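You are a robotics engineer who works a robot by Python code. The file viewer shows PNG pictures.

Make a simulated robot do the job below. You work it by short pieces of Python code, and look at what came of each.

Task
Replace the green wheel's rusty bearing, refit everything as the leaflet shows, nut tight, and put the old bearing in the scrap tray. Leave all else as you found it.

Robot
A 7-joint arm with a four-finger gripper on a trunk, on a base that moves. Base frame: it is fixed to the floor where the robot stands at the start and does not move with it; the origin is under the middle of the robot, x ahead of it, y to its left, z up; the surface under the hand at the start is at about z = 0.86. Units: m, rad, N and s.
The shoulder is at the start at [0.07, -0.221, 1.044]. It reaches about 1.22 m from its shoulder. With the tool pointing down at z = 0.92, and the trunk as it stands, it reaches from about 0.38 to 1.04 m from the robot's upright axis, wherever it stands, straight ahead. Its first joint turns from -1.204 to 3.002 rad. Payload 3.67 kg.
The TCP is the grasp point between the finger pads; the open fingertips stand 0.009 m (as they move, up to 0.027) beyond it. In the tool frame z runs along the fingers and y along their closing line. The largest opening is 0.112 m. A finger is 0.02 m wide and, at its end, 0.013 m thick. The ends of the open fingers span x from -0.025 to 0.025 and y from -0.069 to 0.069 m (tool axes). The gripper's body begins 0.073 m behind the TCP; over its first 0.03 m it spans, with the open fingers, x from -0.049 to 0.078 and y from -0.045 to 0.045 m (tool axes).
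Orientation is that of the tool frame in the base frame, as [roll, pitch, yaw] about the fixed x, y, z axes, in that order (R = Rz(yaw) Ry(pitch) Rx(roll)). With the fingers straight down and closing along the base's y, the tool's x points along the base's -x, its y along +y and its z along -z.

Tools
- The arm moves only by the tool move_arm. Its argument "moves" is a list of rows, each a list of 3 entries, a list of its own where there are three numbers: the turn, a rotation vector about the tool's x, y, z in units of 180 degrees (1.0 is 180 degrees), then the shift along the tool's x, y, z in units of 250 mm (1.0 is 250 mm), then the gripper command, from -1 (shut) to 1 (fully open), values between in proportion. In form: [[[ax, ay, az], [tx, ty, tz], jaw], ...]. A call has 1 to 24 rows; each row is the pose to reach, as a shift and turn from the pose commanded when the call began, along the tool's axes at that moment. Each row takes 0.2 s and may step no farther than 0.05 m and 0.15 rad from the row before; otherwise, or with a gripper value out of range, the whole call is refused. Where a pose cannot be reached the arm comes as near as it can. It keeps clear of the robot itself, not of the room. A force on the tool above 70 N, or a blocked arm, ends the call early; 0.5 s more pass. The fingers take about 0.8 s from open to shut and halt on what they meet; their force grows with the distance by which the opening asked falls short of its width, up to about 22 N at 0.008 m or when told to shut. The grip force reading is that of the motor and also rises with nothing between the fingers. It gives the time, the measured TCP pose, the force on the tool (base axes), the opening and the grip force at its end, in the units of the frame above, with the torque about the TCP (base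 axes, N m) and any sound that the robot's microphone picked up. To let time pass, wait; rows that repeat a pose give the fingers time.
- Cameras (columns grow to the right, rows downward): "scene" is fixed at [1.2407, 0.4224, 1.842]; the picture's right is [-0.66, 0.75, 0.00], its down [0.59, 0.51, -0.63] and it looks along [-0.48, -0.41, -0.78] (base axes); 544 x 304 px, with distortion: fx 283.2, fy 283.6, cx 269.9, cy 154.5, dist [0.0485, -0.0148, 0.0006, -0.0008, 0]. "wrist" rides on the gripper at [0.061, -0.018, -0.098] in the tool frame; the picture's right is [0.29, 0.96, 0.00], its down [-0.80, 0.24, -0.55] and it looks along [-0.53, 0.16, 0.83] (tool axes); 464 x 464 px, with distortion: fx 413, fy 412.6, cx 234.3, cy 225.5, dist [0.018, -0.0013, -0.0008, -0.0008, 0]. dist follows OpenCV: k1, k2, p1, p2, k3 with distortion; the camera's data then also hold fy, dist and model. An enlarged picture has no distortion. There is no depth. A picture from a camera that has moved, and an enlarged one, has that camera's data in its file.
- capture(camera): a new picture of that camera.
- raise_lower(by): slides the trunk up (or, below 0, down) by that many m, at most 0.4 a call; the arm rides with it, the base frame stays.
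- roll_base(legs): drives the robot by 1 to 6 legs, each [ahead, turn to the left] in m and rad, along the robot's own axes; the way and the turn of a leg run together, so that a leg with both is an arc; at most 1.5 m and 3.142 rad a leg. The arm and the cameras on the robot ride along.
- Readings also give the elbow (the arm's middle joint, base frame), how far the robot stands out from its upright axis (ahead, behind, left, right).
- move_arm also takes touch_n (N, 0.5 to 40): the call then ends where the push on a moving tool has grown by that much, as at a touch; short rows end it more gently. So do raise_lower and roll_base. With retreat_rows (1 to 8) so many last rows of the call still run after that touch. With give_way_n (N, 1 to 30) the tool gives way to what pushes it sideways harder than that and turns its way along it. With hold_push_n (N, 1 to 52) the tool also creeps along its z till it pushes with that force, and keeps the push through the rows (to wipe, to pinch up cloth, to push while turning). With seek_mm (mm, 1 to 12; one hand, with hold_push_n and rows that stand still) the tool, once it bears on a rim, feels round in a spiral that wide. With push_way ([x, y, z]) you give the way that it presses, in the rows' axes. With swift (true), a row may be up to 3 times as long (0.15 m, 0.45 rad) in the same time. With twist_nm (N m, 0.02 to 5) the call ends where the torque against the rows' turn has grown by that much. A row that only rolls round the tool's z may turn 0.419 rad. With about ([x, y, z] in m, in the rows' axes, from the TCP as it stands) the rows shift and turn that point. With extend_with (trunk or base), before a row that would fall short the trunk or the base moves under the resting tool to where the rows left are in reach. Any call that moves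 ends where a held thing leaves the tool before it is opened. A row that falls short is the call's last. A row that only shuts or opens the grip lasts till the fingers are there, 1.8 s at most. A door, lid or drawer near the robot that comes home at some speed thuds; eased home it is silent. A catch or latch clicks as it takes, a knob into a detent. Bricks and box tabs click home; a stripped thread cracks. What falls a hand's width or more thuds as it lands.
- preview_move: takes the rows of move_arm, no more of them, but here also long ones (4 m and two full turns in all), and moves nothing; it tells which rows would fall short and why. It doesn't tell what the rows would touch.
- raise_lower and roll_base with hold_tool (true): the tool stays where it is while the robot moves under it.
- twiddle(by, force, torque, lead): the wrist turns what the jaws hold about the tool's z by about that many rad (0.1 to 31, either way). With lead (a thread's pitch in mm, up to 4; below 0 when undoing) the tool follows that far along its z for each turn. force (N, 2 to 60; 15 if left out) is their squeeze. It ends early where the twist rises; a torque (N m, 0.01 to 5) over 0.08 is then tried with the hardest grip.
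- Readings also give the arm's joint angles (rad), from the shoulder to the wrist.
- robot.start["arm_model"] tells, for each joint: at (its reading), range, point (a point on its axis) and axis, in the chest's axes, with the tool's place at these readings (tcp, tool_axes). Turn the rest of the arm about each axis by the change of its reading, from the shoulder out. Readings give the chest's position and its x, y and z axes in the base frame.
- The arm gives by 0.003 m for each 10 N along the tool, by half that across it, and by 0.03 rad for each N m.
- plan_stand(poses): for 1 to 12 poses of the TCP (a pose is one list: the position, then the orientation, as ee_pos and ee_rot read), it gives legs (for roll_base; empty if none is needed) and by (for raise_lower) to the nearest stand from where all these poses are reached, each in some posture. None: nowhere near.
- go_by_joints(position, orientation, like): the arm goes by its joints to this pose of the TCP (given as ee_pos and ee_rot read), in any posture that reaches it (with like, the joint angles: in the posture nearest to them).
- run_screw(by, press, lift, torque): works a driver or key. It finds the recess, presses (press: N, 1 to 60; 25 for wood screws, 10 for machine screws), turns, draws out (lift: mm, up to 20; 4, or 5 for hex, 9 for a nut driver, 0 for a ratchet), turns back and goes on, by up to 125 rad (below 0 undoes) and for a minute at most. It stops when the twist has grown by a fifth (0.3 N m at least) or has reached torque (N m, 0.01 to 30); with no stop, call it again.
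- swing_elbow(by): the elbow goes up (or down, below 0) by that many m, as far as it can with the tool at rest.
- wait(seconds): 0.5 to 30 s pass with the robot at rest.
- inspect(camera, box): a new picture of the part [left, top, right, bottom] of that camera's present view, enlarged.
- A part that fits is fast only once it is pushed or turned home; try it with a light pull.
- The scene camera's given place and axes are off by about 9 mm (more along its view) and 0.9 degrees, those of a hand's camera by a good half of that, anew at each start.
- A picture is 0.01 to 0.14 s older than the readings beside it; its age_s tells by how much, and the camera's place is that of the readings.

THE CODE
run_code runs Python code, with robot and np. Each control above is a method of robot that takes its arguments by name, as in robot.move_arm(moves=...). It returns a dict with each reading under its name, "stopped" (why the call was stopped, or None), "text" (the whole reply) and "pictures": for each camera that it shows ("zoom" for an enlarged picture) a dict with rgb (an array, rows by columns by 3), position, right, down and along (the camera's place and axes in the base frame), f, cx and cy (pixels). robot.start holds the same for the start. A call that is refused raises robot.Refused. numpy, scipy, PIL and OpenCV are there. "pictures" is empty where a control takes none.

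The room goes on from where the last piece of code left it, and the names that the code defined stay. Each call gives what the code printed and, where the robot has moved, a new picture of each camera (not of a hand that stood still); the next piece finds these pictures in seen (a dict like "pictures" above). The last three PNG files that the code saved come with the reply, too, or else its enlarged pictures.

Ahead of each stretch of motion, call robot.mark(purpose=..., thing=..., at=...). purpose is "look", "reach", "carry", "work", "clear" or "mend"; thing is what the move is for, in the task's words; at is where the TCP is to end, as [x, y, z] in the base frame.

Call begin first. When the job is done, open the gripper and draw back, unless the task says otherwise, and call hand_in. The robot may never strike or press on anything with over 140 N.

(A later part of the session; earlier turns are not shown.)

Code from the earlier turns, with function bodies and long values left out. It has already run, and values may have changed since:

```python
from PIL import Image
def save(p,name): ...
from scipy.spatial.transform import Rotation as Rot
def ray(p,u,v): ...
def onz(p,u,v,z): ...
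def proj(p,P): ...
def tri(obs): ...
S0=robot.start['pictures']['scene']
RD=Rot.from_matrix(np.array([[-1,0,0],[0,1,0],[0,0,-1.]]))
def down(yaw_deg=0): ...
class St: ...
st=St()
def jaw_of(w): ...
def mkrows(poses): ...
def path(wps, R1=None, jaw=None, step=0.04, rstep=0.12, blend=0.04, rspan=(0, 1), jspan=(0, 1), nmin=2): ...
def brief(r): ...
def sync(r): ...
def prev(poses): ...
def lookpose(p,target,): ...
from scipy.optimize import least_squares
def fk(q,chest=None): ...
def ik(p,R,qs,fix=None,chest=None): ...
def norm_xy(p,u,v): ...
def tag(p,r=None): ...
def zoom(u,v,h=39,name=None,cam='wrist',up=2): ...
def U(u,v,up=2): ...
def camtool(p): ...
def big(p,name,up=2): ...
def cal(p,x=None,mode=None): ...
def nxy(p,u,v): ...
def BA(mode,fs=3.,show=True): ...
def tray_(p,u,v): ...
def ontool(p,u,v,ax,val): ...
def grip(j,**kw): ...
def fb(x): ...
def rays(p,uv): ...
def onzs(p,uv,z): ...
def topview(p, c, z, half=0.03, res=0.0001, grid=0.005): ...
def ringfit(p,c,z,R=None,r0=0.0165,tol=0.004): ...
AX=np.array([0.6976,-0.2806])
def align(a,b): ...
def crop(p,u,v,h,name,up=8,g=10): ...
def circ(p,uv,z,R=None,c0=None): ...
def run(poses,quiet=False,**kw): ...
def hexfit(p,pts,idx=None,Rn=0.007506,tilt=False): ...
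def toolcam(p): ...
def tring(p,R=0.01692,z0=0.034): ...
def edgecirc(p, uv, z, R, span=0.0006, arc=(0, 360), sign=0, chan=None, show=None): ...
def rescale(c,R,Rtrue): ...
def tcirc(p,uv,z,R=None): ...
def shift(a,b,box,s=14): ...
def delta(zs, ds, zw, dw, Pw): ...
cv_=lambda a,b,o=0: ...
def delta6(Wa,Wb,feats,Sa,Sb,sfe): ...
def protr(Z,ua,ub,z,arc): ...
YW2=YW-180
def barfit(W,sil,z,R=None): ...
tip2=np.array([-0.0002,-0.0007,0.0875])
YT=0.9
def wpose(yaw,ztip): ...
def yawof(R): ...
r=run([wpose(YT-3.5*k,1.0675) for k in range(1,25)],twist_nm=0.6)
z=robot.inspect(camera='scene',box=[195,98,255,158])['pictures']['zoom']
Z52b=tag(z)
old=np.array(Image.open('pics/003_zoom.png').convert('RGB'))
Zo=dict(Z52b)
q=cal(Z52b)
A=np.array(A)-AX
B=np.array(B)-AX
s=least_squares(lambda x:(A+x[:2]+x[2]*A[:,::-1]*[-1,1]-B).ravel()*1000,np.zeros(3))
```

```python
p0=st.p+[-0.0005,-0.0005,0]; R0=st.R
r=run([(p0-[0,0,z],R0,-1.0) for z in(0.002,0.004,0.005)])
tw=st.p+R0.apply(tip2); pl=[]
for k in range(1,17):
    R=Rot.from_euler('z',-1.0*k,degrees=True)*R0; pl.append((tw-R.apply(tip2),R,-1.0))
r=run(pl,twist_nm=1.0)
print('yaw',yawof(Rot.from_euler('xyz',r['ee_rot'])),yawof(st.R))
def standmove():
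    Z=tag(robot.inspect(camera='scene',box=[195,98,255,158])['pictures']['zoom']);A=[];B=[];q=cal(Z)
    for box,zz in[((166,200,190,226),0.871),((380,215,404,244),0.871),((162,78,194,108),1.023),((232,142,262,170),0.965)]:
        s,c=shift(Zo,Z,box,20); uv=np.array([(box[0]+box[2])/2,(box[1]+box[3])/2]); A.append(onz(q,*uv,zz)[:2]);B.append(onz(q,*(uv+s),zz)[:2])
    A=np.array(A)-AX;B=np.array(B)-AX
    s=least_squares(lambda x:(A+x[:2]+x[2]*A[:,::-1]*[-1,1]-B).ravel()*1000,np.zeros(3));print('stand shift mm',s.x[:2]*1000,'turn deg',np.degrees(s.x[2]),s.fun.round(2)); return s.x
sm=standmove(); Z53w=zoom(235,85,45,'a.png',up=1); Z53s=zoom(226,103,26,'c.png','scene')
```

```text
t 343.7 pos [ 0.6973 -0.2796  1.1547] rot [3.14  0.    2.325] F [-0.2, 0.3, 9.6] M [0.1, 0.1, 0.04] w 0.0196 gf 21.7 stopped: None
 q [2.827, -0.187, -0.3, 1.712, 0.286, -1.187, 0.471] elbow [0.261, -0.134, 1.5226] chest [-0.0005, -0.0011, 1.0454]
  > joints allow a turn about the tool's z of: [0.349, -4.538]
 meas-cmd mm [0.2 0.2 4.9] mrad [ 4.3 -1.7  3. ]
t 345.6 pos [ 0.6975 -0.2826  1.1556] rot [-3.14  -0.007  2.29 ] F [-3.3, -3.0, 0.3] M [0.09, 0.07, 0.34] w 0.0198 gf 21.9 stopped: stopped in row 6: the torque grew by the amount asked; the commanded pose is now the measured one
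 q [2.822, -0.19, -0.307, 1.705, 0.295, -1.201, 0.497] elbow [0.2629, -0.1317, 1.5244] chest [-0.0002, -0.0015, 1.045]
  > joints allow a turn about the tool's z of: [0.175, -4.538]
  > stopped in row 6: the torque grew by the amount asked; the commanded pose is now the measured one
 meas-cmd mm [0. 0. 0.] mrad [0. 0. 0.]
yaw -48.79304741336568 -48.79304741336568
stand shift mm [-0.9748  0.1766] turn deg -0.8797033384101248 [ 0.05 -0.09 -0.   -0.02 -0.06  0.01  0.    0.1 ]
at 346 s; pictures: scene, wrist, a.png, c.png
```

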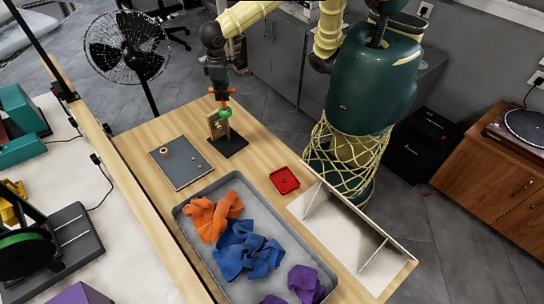

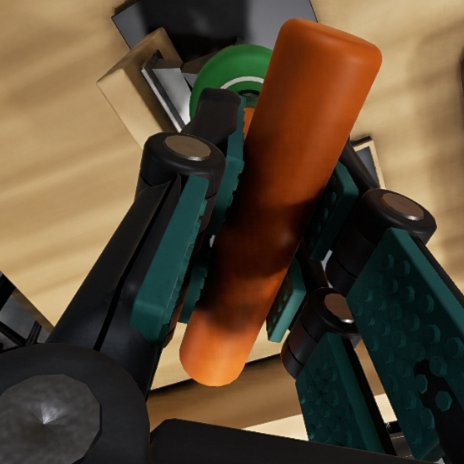

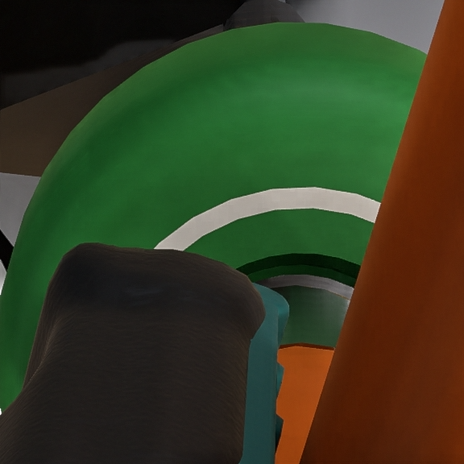

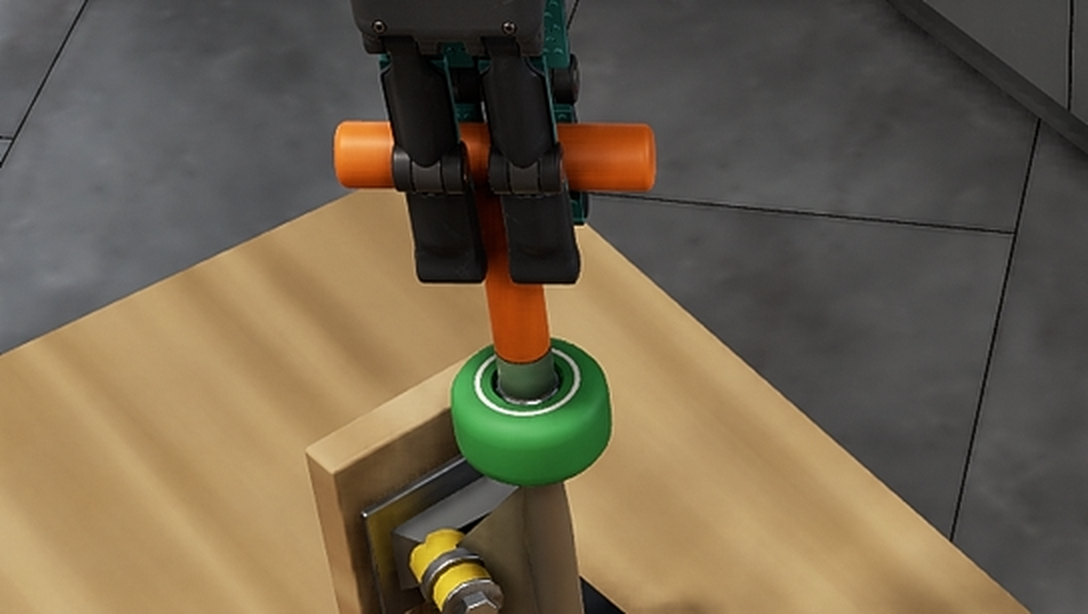

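```python
Rr=Rot.from_euler('z',2.0,degrees=True)*st.R; pr=st.p+[-0.0008,-0.0007,0.0005]; keep=(st.p.copy(),st.R)
HOLD=np.array([0.9320,-0.4359]); Rh2=down(YW2); ph=np.r_[HOLD,0.912]-Rh2.apply(tip2)
st.p,st.R=pr+[0,0,0.012],Rr
pl=[(pr,Rr,-1.0),(pr+[0,0,0.003],Rr,-1.0),(pr+[0,0,0.008],Rr,-1.0)]+path([pr+[0,0,0.07],[0.86,-0.39,1.19],ph+[0,0,0.09],ph],Rh2,blend=0.09,rspan=(0.3,0.88),step=0.035)
st.p,st.R=keep
pv=prev(pl)
if 'every row' in pv['text']:
    robot.mark(purpose='carry',thing='T-wrench back to its holder',at=[ph[0],ph[1],0.956])
    r=run(pl)
    Z54s=zoom(160,140,26,None,'scene'); Z54w=zoom(235,85,45,'b.png'); cf=crop(Z54s,285,200,45,'c.png',12); sm=standmove(); Z54n=zoom(226,108,26,'a.png','scene')
```

```text
21 rows: every row is in reach
t 350.2 pos [ 0.933  -0.4364  1.0003] rot [3.138 0.001 1.407] F [0.5, 0.3, -1.5] M [-0.02, -0.01, -0.03] w 0.0195 gf 21.7 stopped: None
 q [2.206, -0.012, -0.541, 1.037, 0.454, -1.272, 1.258] elbow [0.5075, -0.2338, 1.3303] chest [-0.0006, -0.0011, 1.0445]
  > joints allow a turn about the tool's z of: [1.92, -4.887]
 meas-cmd mm [ 0.2778 -0.5918  0.8   ] mrad [ -1.6  -3.4 -12. ]
stand shift mm [-3.0618 -3.0054] turn deg -3.3932335629448844 [-6.47 -5.82  0.81 -0.83  8.6  10.8  -2.94 -4.15]
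at 350 s; pictures: scene, wrist, b.png, c.png, a.png
```

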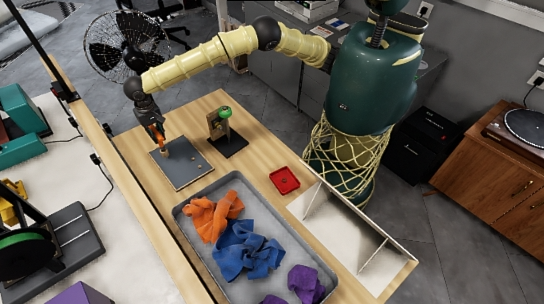

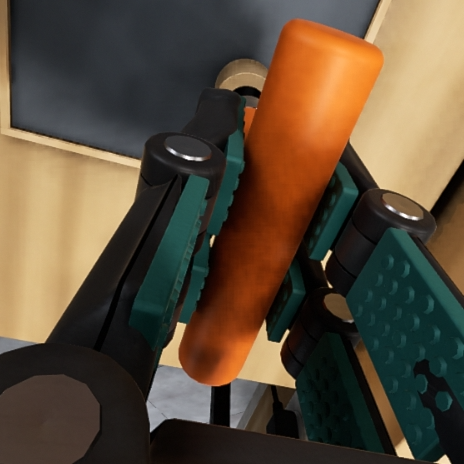

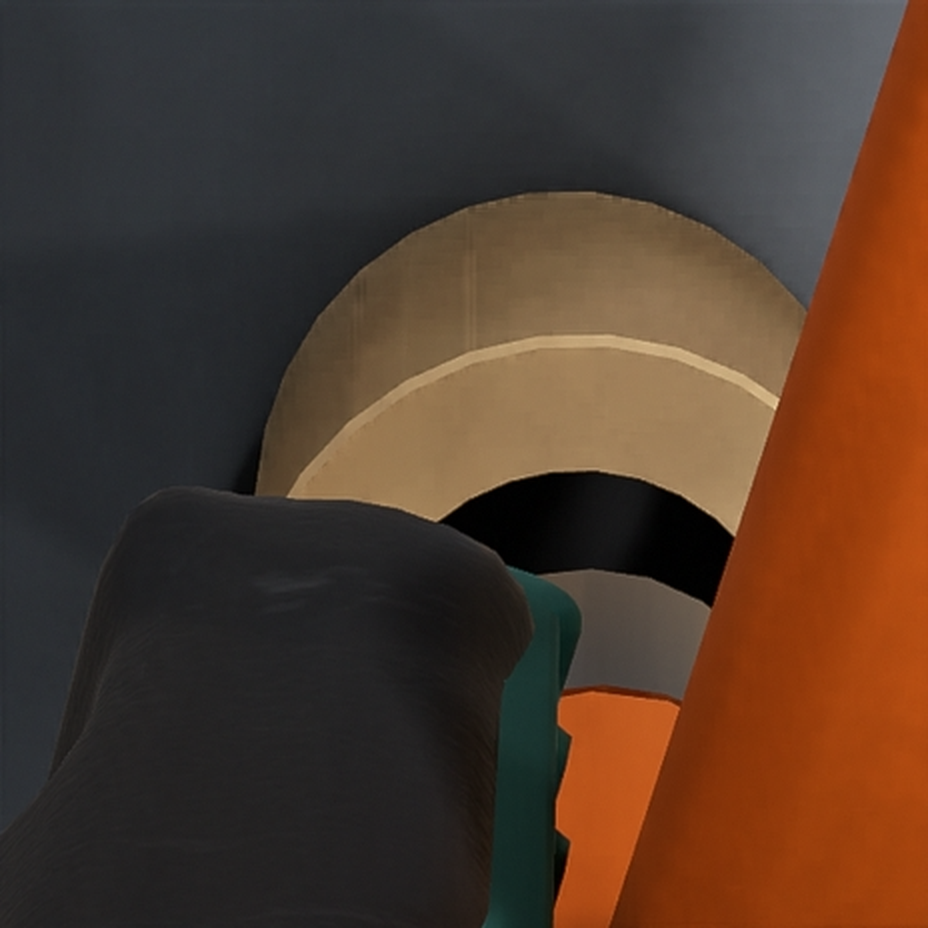

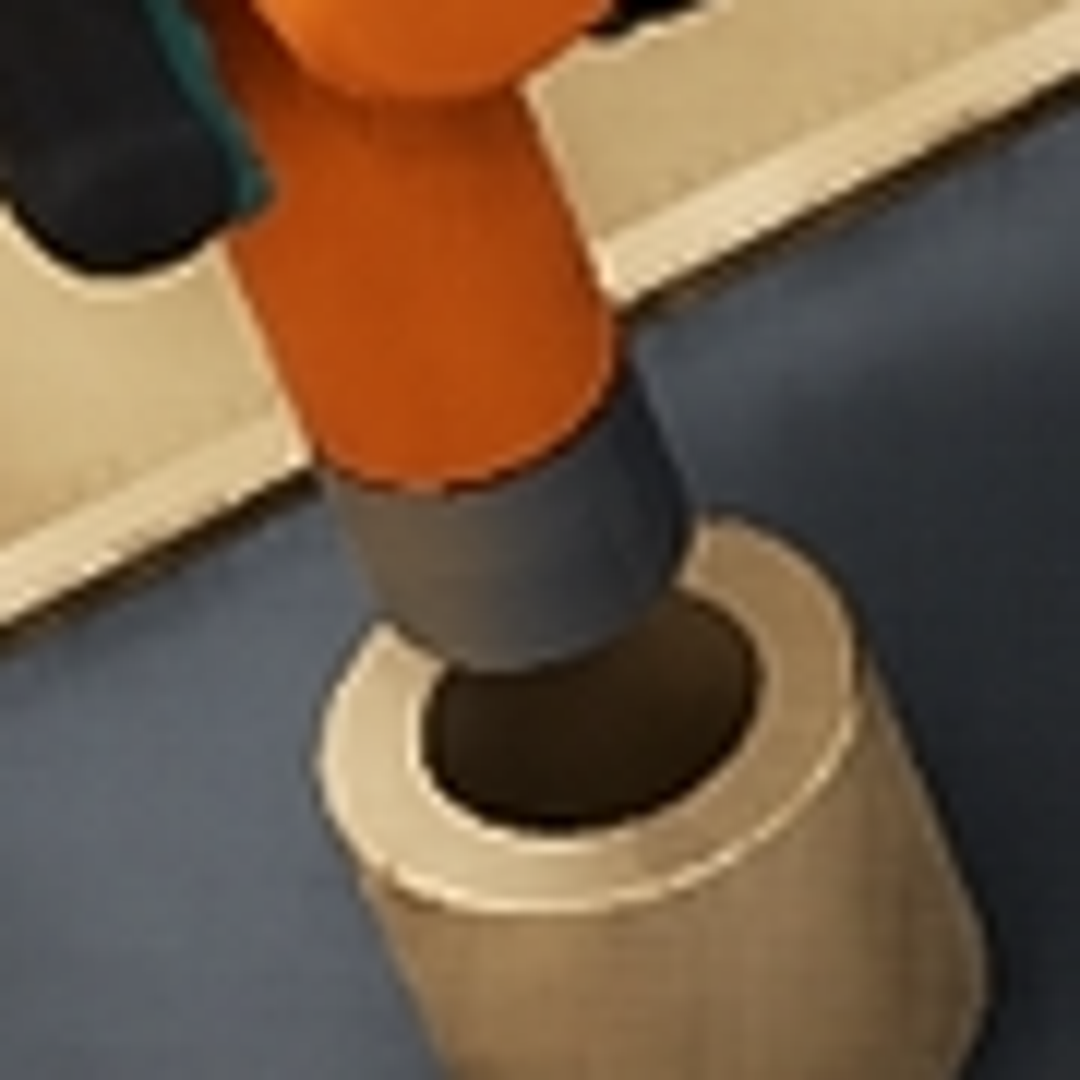

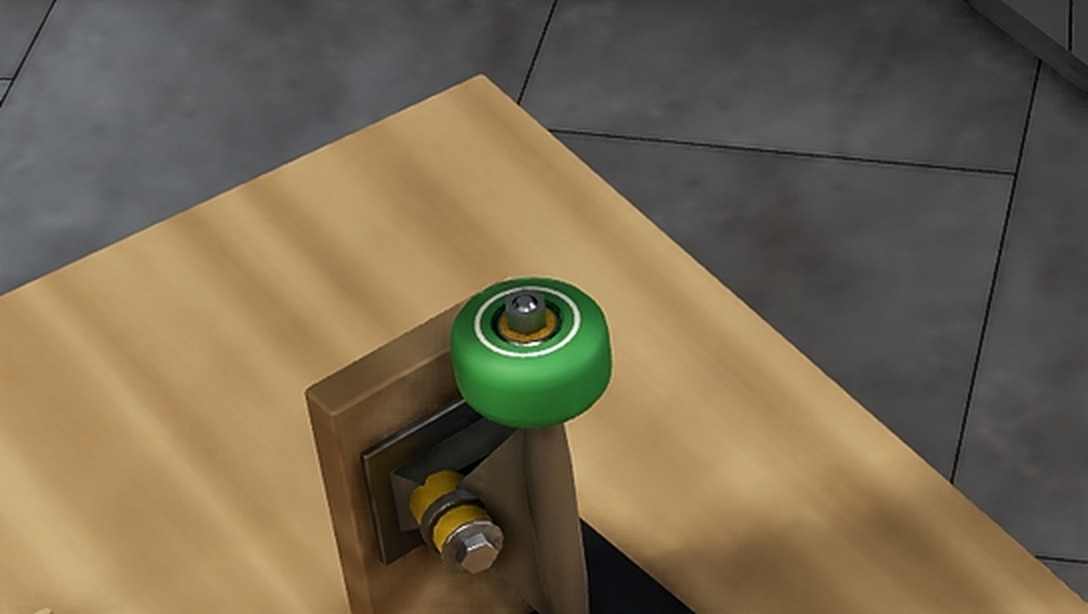

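```python
a=tcirc(Z54w,[U(*x) for x in[(545,575),(592,569),(650,577),(685,593),(710,607)]],0.0875,0.0095)
b=tcirc(Z54w,[U(*x) for x in[(440,520),(490,487),(545,472),(600,471),(660,485),(700,507),(733,537)]],1.0-0.898,0.01004); print(a,b)
d=np.r_[(b[0]-a[0])/1000,0]; d=st.R.apply(d); print(d); assert np.linalg.norm(d)<0.003
p1=st.p+d; Rf=Rot.from_rotvec([0.001,0.002,0.01])*st.R
p1=p1+st.R.apply(tip2)-Rf.apply(tip2)
r=run(path([p1-[0,0,0.007],[p1[0],p1[1],0.9525]],Rf,step=0.006,blend=0.002,rspan=(0,0.15)),touch_n=5)
```

```text
(array([ 0.3201, -0.059 ]), 9.5, 0.04) (array([ 0.1347, -0.0858]), 10.04, 0.033)
[-0.0001 -0.0002 -0.    ]
t 352.8 pos [ 0.9337 -0.4357  0.9548] rot [3.139 0.    1.418] F [0.2, 1.0, 2.9] M [0.1, 0.1, 0.02] w 0.0195 gf 21.3 stopped: None
 q [2.173, -0.007, -0.524, 1.066, 0.459, -1.21, 1.241] elbow [0.5175, -0.237, 1.3159] chest [-0.0009, -0.0008, 1.0446]
  > joints allow a turn about the tool's z of: [1.92, -4.887]
 meas-cmd mm [0.8579 0.3667 2.3   ] mrad [ -1.4  -4.6 -11. ]
at 353 s; pictures: scene, wrist
```

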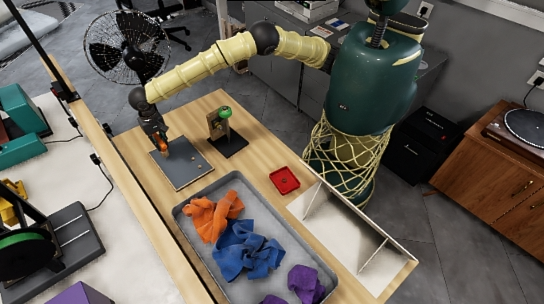

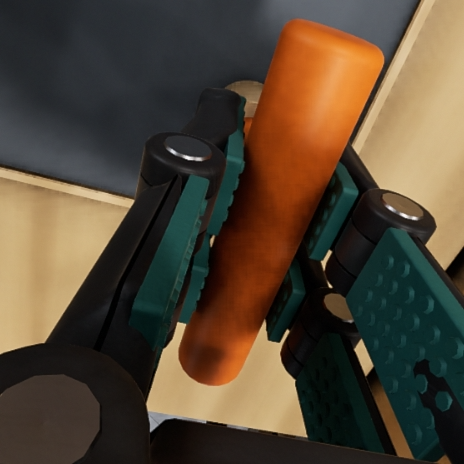

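```python
PE=np.array([0.68,-0.33,1.25])
keepj=st.jaw; st.jaw=jaw_of(0.045)
pl=[(st.p,st.R,jaw_of(0.045))]+path([st.p+[0,0,0.2],PE],down(-15),jaw=1.0,blend=0.1,rspan=(0.2,0.95),jspan=(0.1,0.7),step=0.04)
st.jaw=keepj; pv=prev(pl)
if 'every row' in pv['text']:
    robot.mark(purpose='clear',thing='T-wrench',at=PE.tolist())
    r=run(pl)
    W55=tag(robot.capture(camera='wrist')['pictures']['wrist']); uv=proj(cal(W55),[0.6966,-0.2804,1.074]); Z55=zoom(*uv,39,'a.png')
    z=robot.inspect(camera='scene',box=[135,95,315,200])['pictures']['zoom']; big(z,'b.png',3); standmove()
```

```text
23 rows: every row is in reach
t 358.2 pos [ 0.6801 -0.3288  1.2505] rot [3.137 0.008 2.871] F [-0.6, 0.6, 0.7] M [0.0, -0.02, -0.04] w 0.1114 gf 0.0 stopped: None
 q [2.925, -0.038, -0.25, 1.6, 0.096, -1.333, 0.012] elbow [0.2183, -0.2132, 1.5451] chest [-0.0006, -0.0008, 1.0441]
  > joints allow a turn about the tool's z of: [1.047, -3.84]
 meas-cmd mm [0.1 1.2 0.5] mrad [ 2.3 -8.9 -8.8]
stand shift mm [-0.9339  0.2179] turn deg -0.9184094613024627 [ 0.02 -0.07  0.   -0.04 -0.03 -0.03  0.01  0.14]
at 358 s; pictures: scene, wrist, a.png, b.png
```

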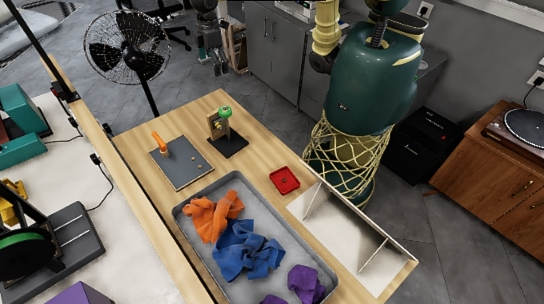

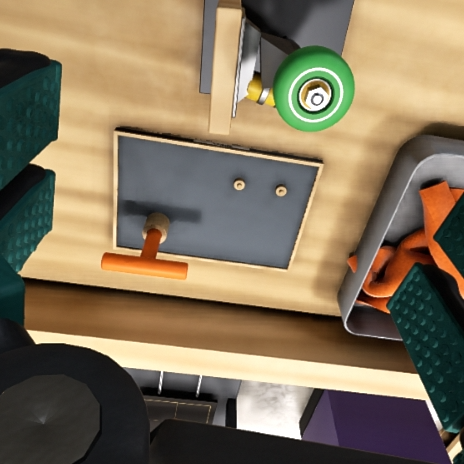

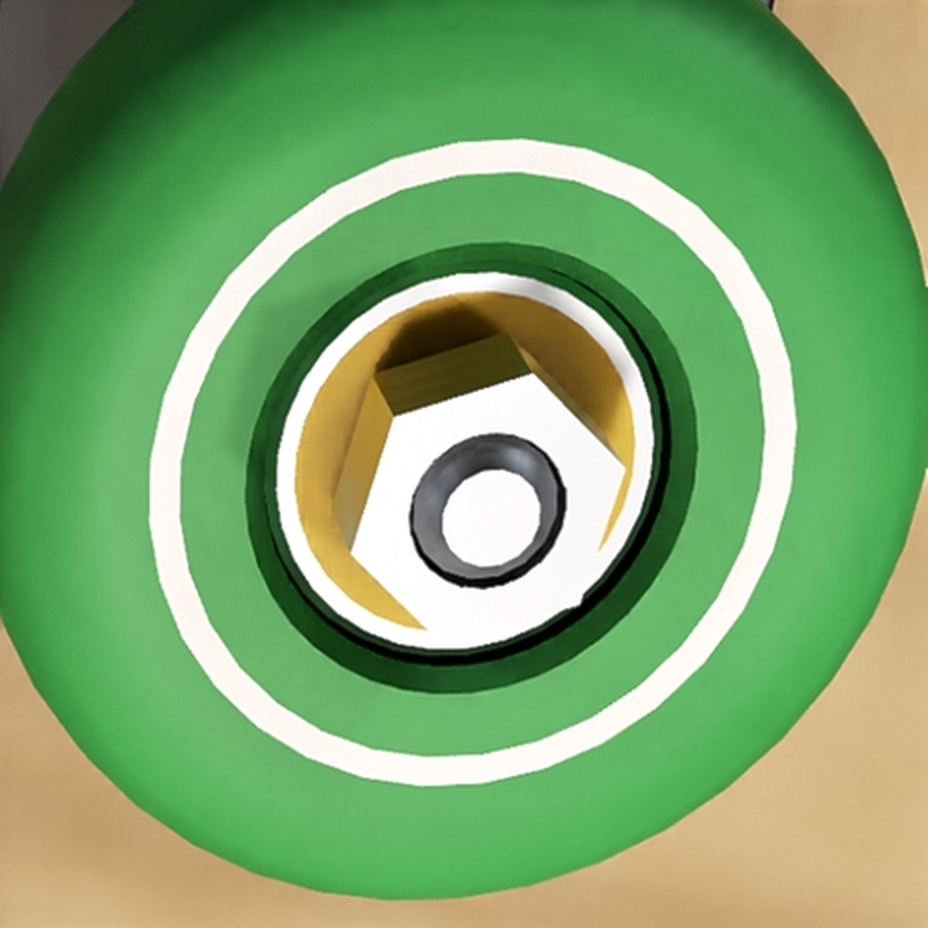

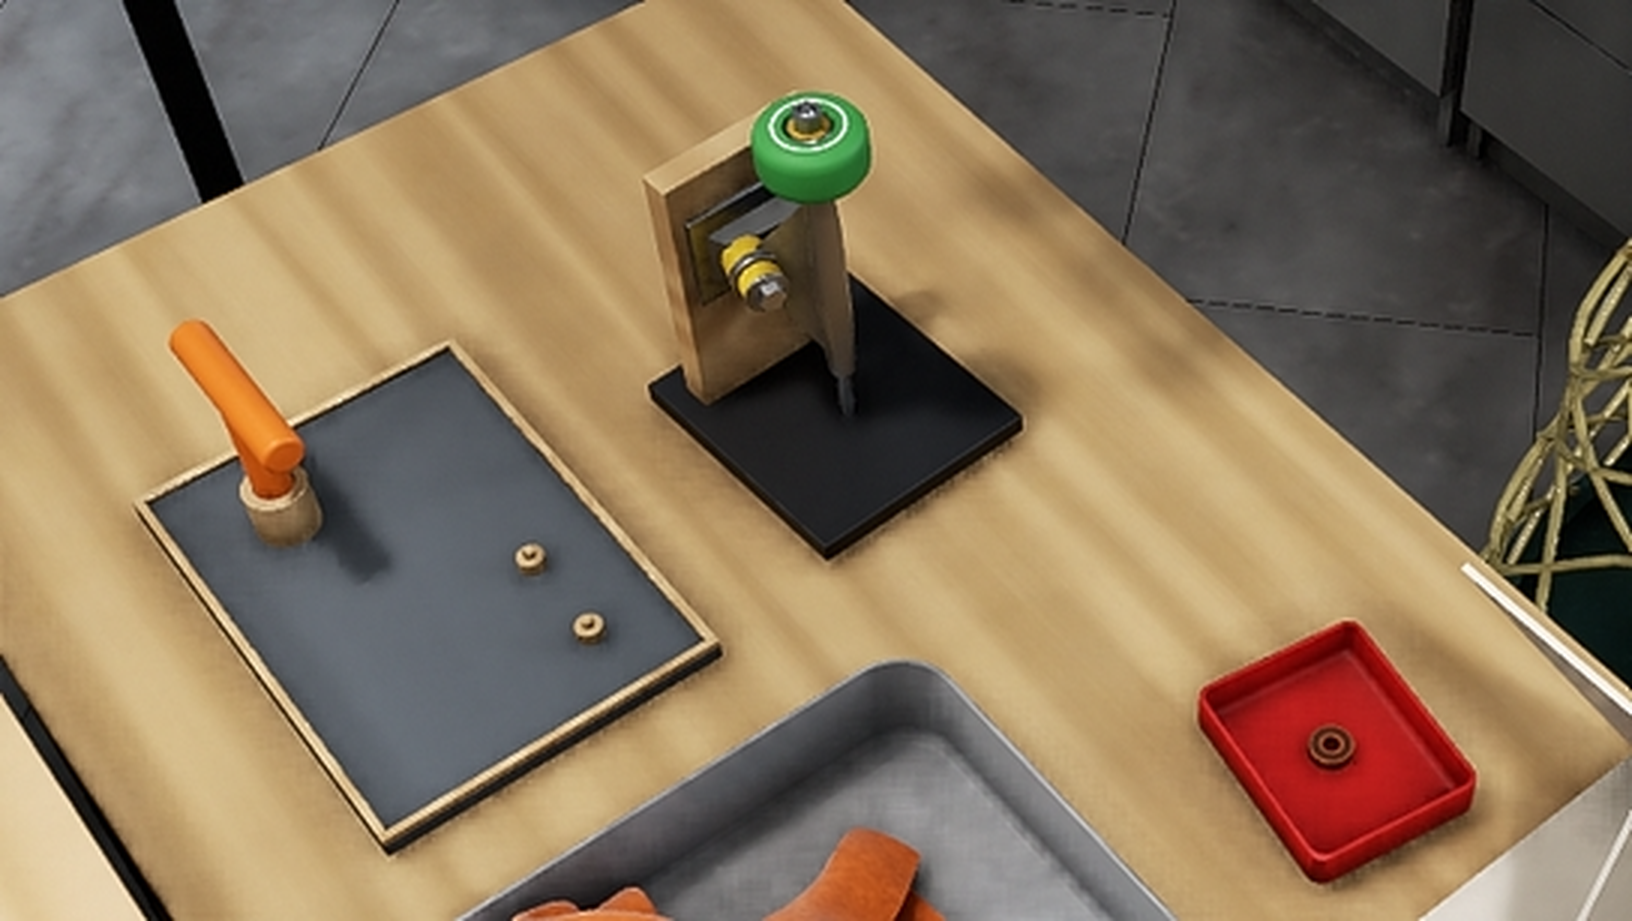

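```python
protr(Z55,(491,517),(489,510),0.1725,(0,360))
cs=np.array([onz(cal(Z55),*U(u,v),1.0777) for u,v in[(531,373),(395,415),(351,553),(580,606),(626,467)]]); c=(cs[1]+cs[2]+cs[3]+cs[4])/4; print(np.degrees(np.arctan2(*(cs-c)[:,1::-1].T))%60)
S9=robot.capture(camera='scene')['pictures']['scene']; Image.fromarray(np.vstack([S0['rgb'],S9['rgb']])).resize((1088,1216),Image.LANCZOS).save('a.png')
```

```text
circle mm [-2.7976 50.8973] z 172.5 R 2.622 med res 0.018
circle mm [-2.5106 50.5667] z 172.5 R 4.189 med res 0.015
tip above nut, mm 1.2333688929714939
[49.6112 48.2065 48.4695 48.0318 49.0916]
at 358 s; pictures: a.png
```

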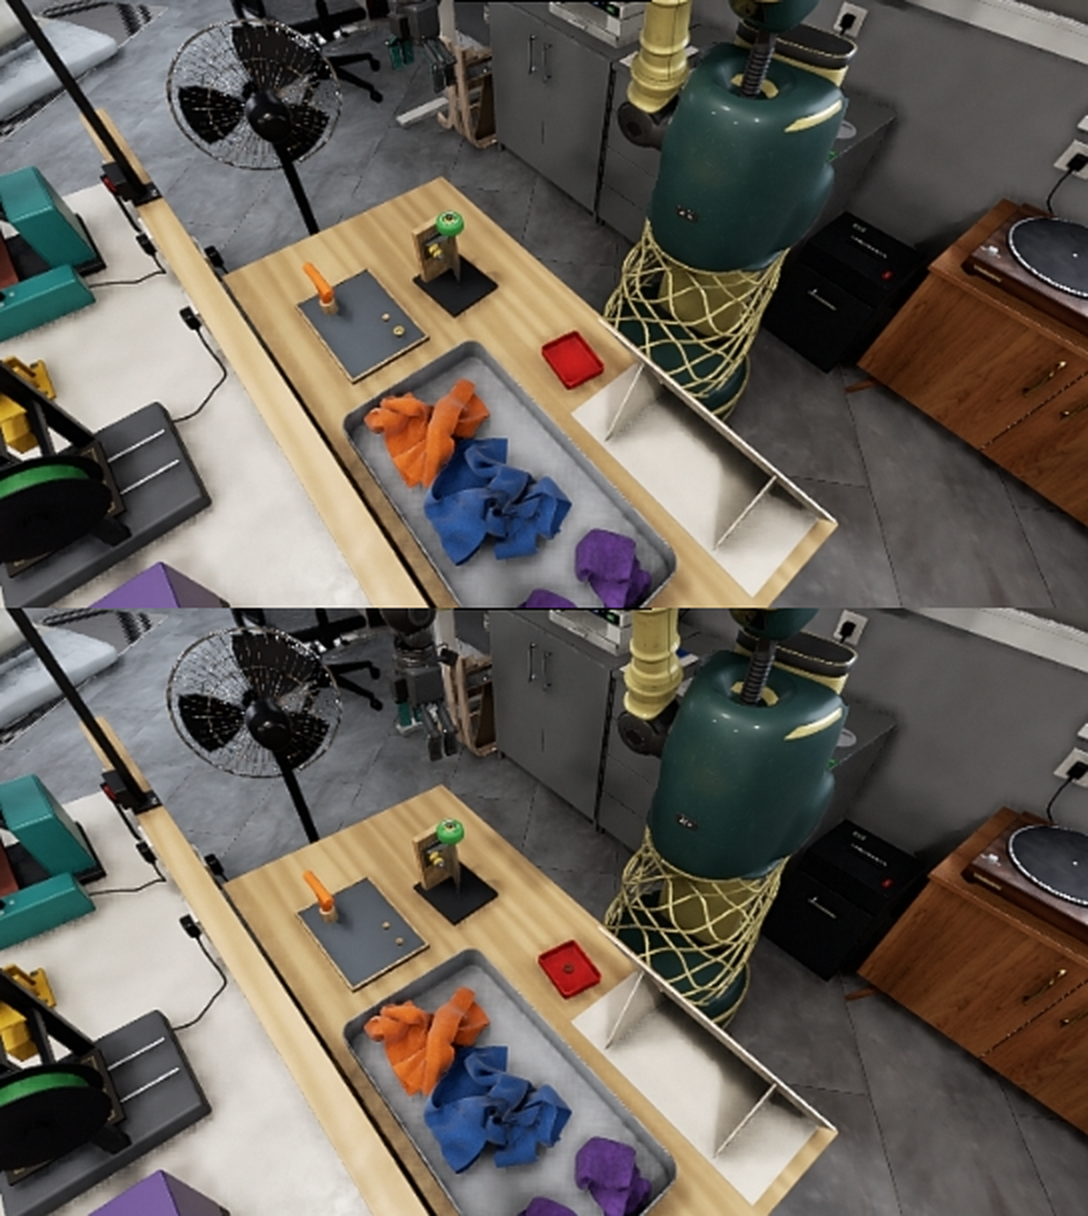

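Request:
hand_in()

```text
Handed in.
```

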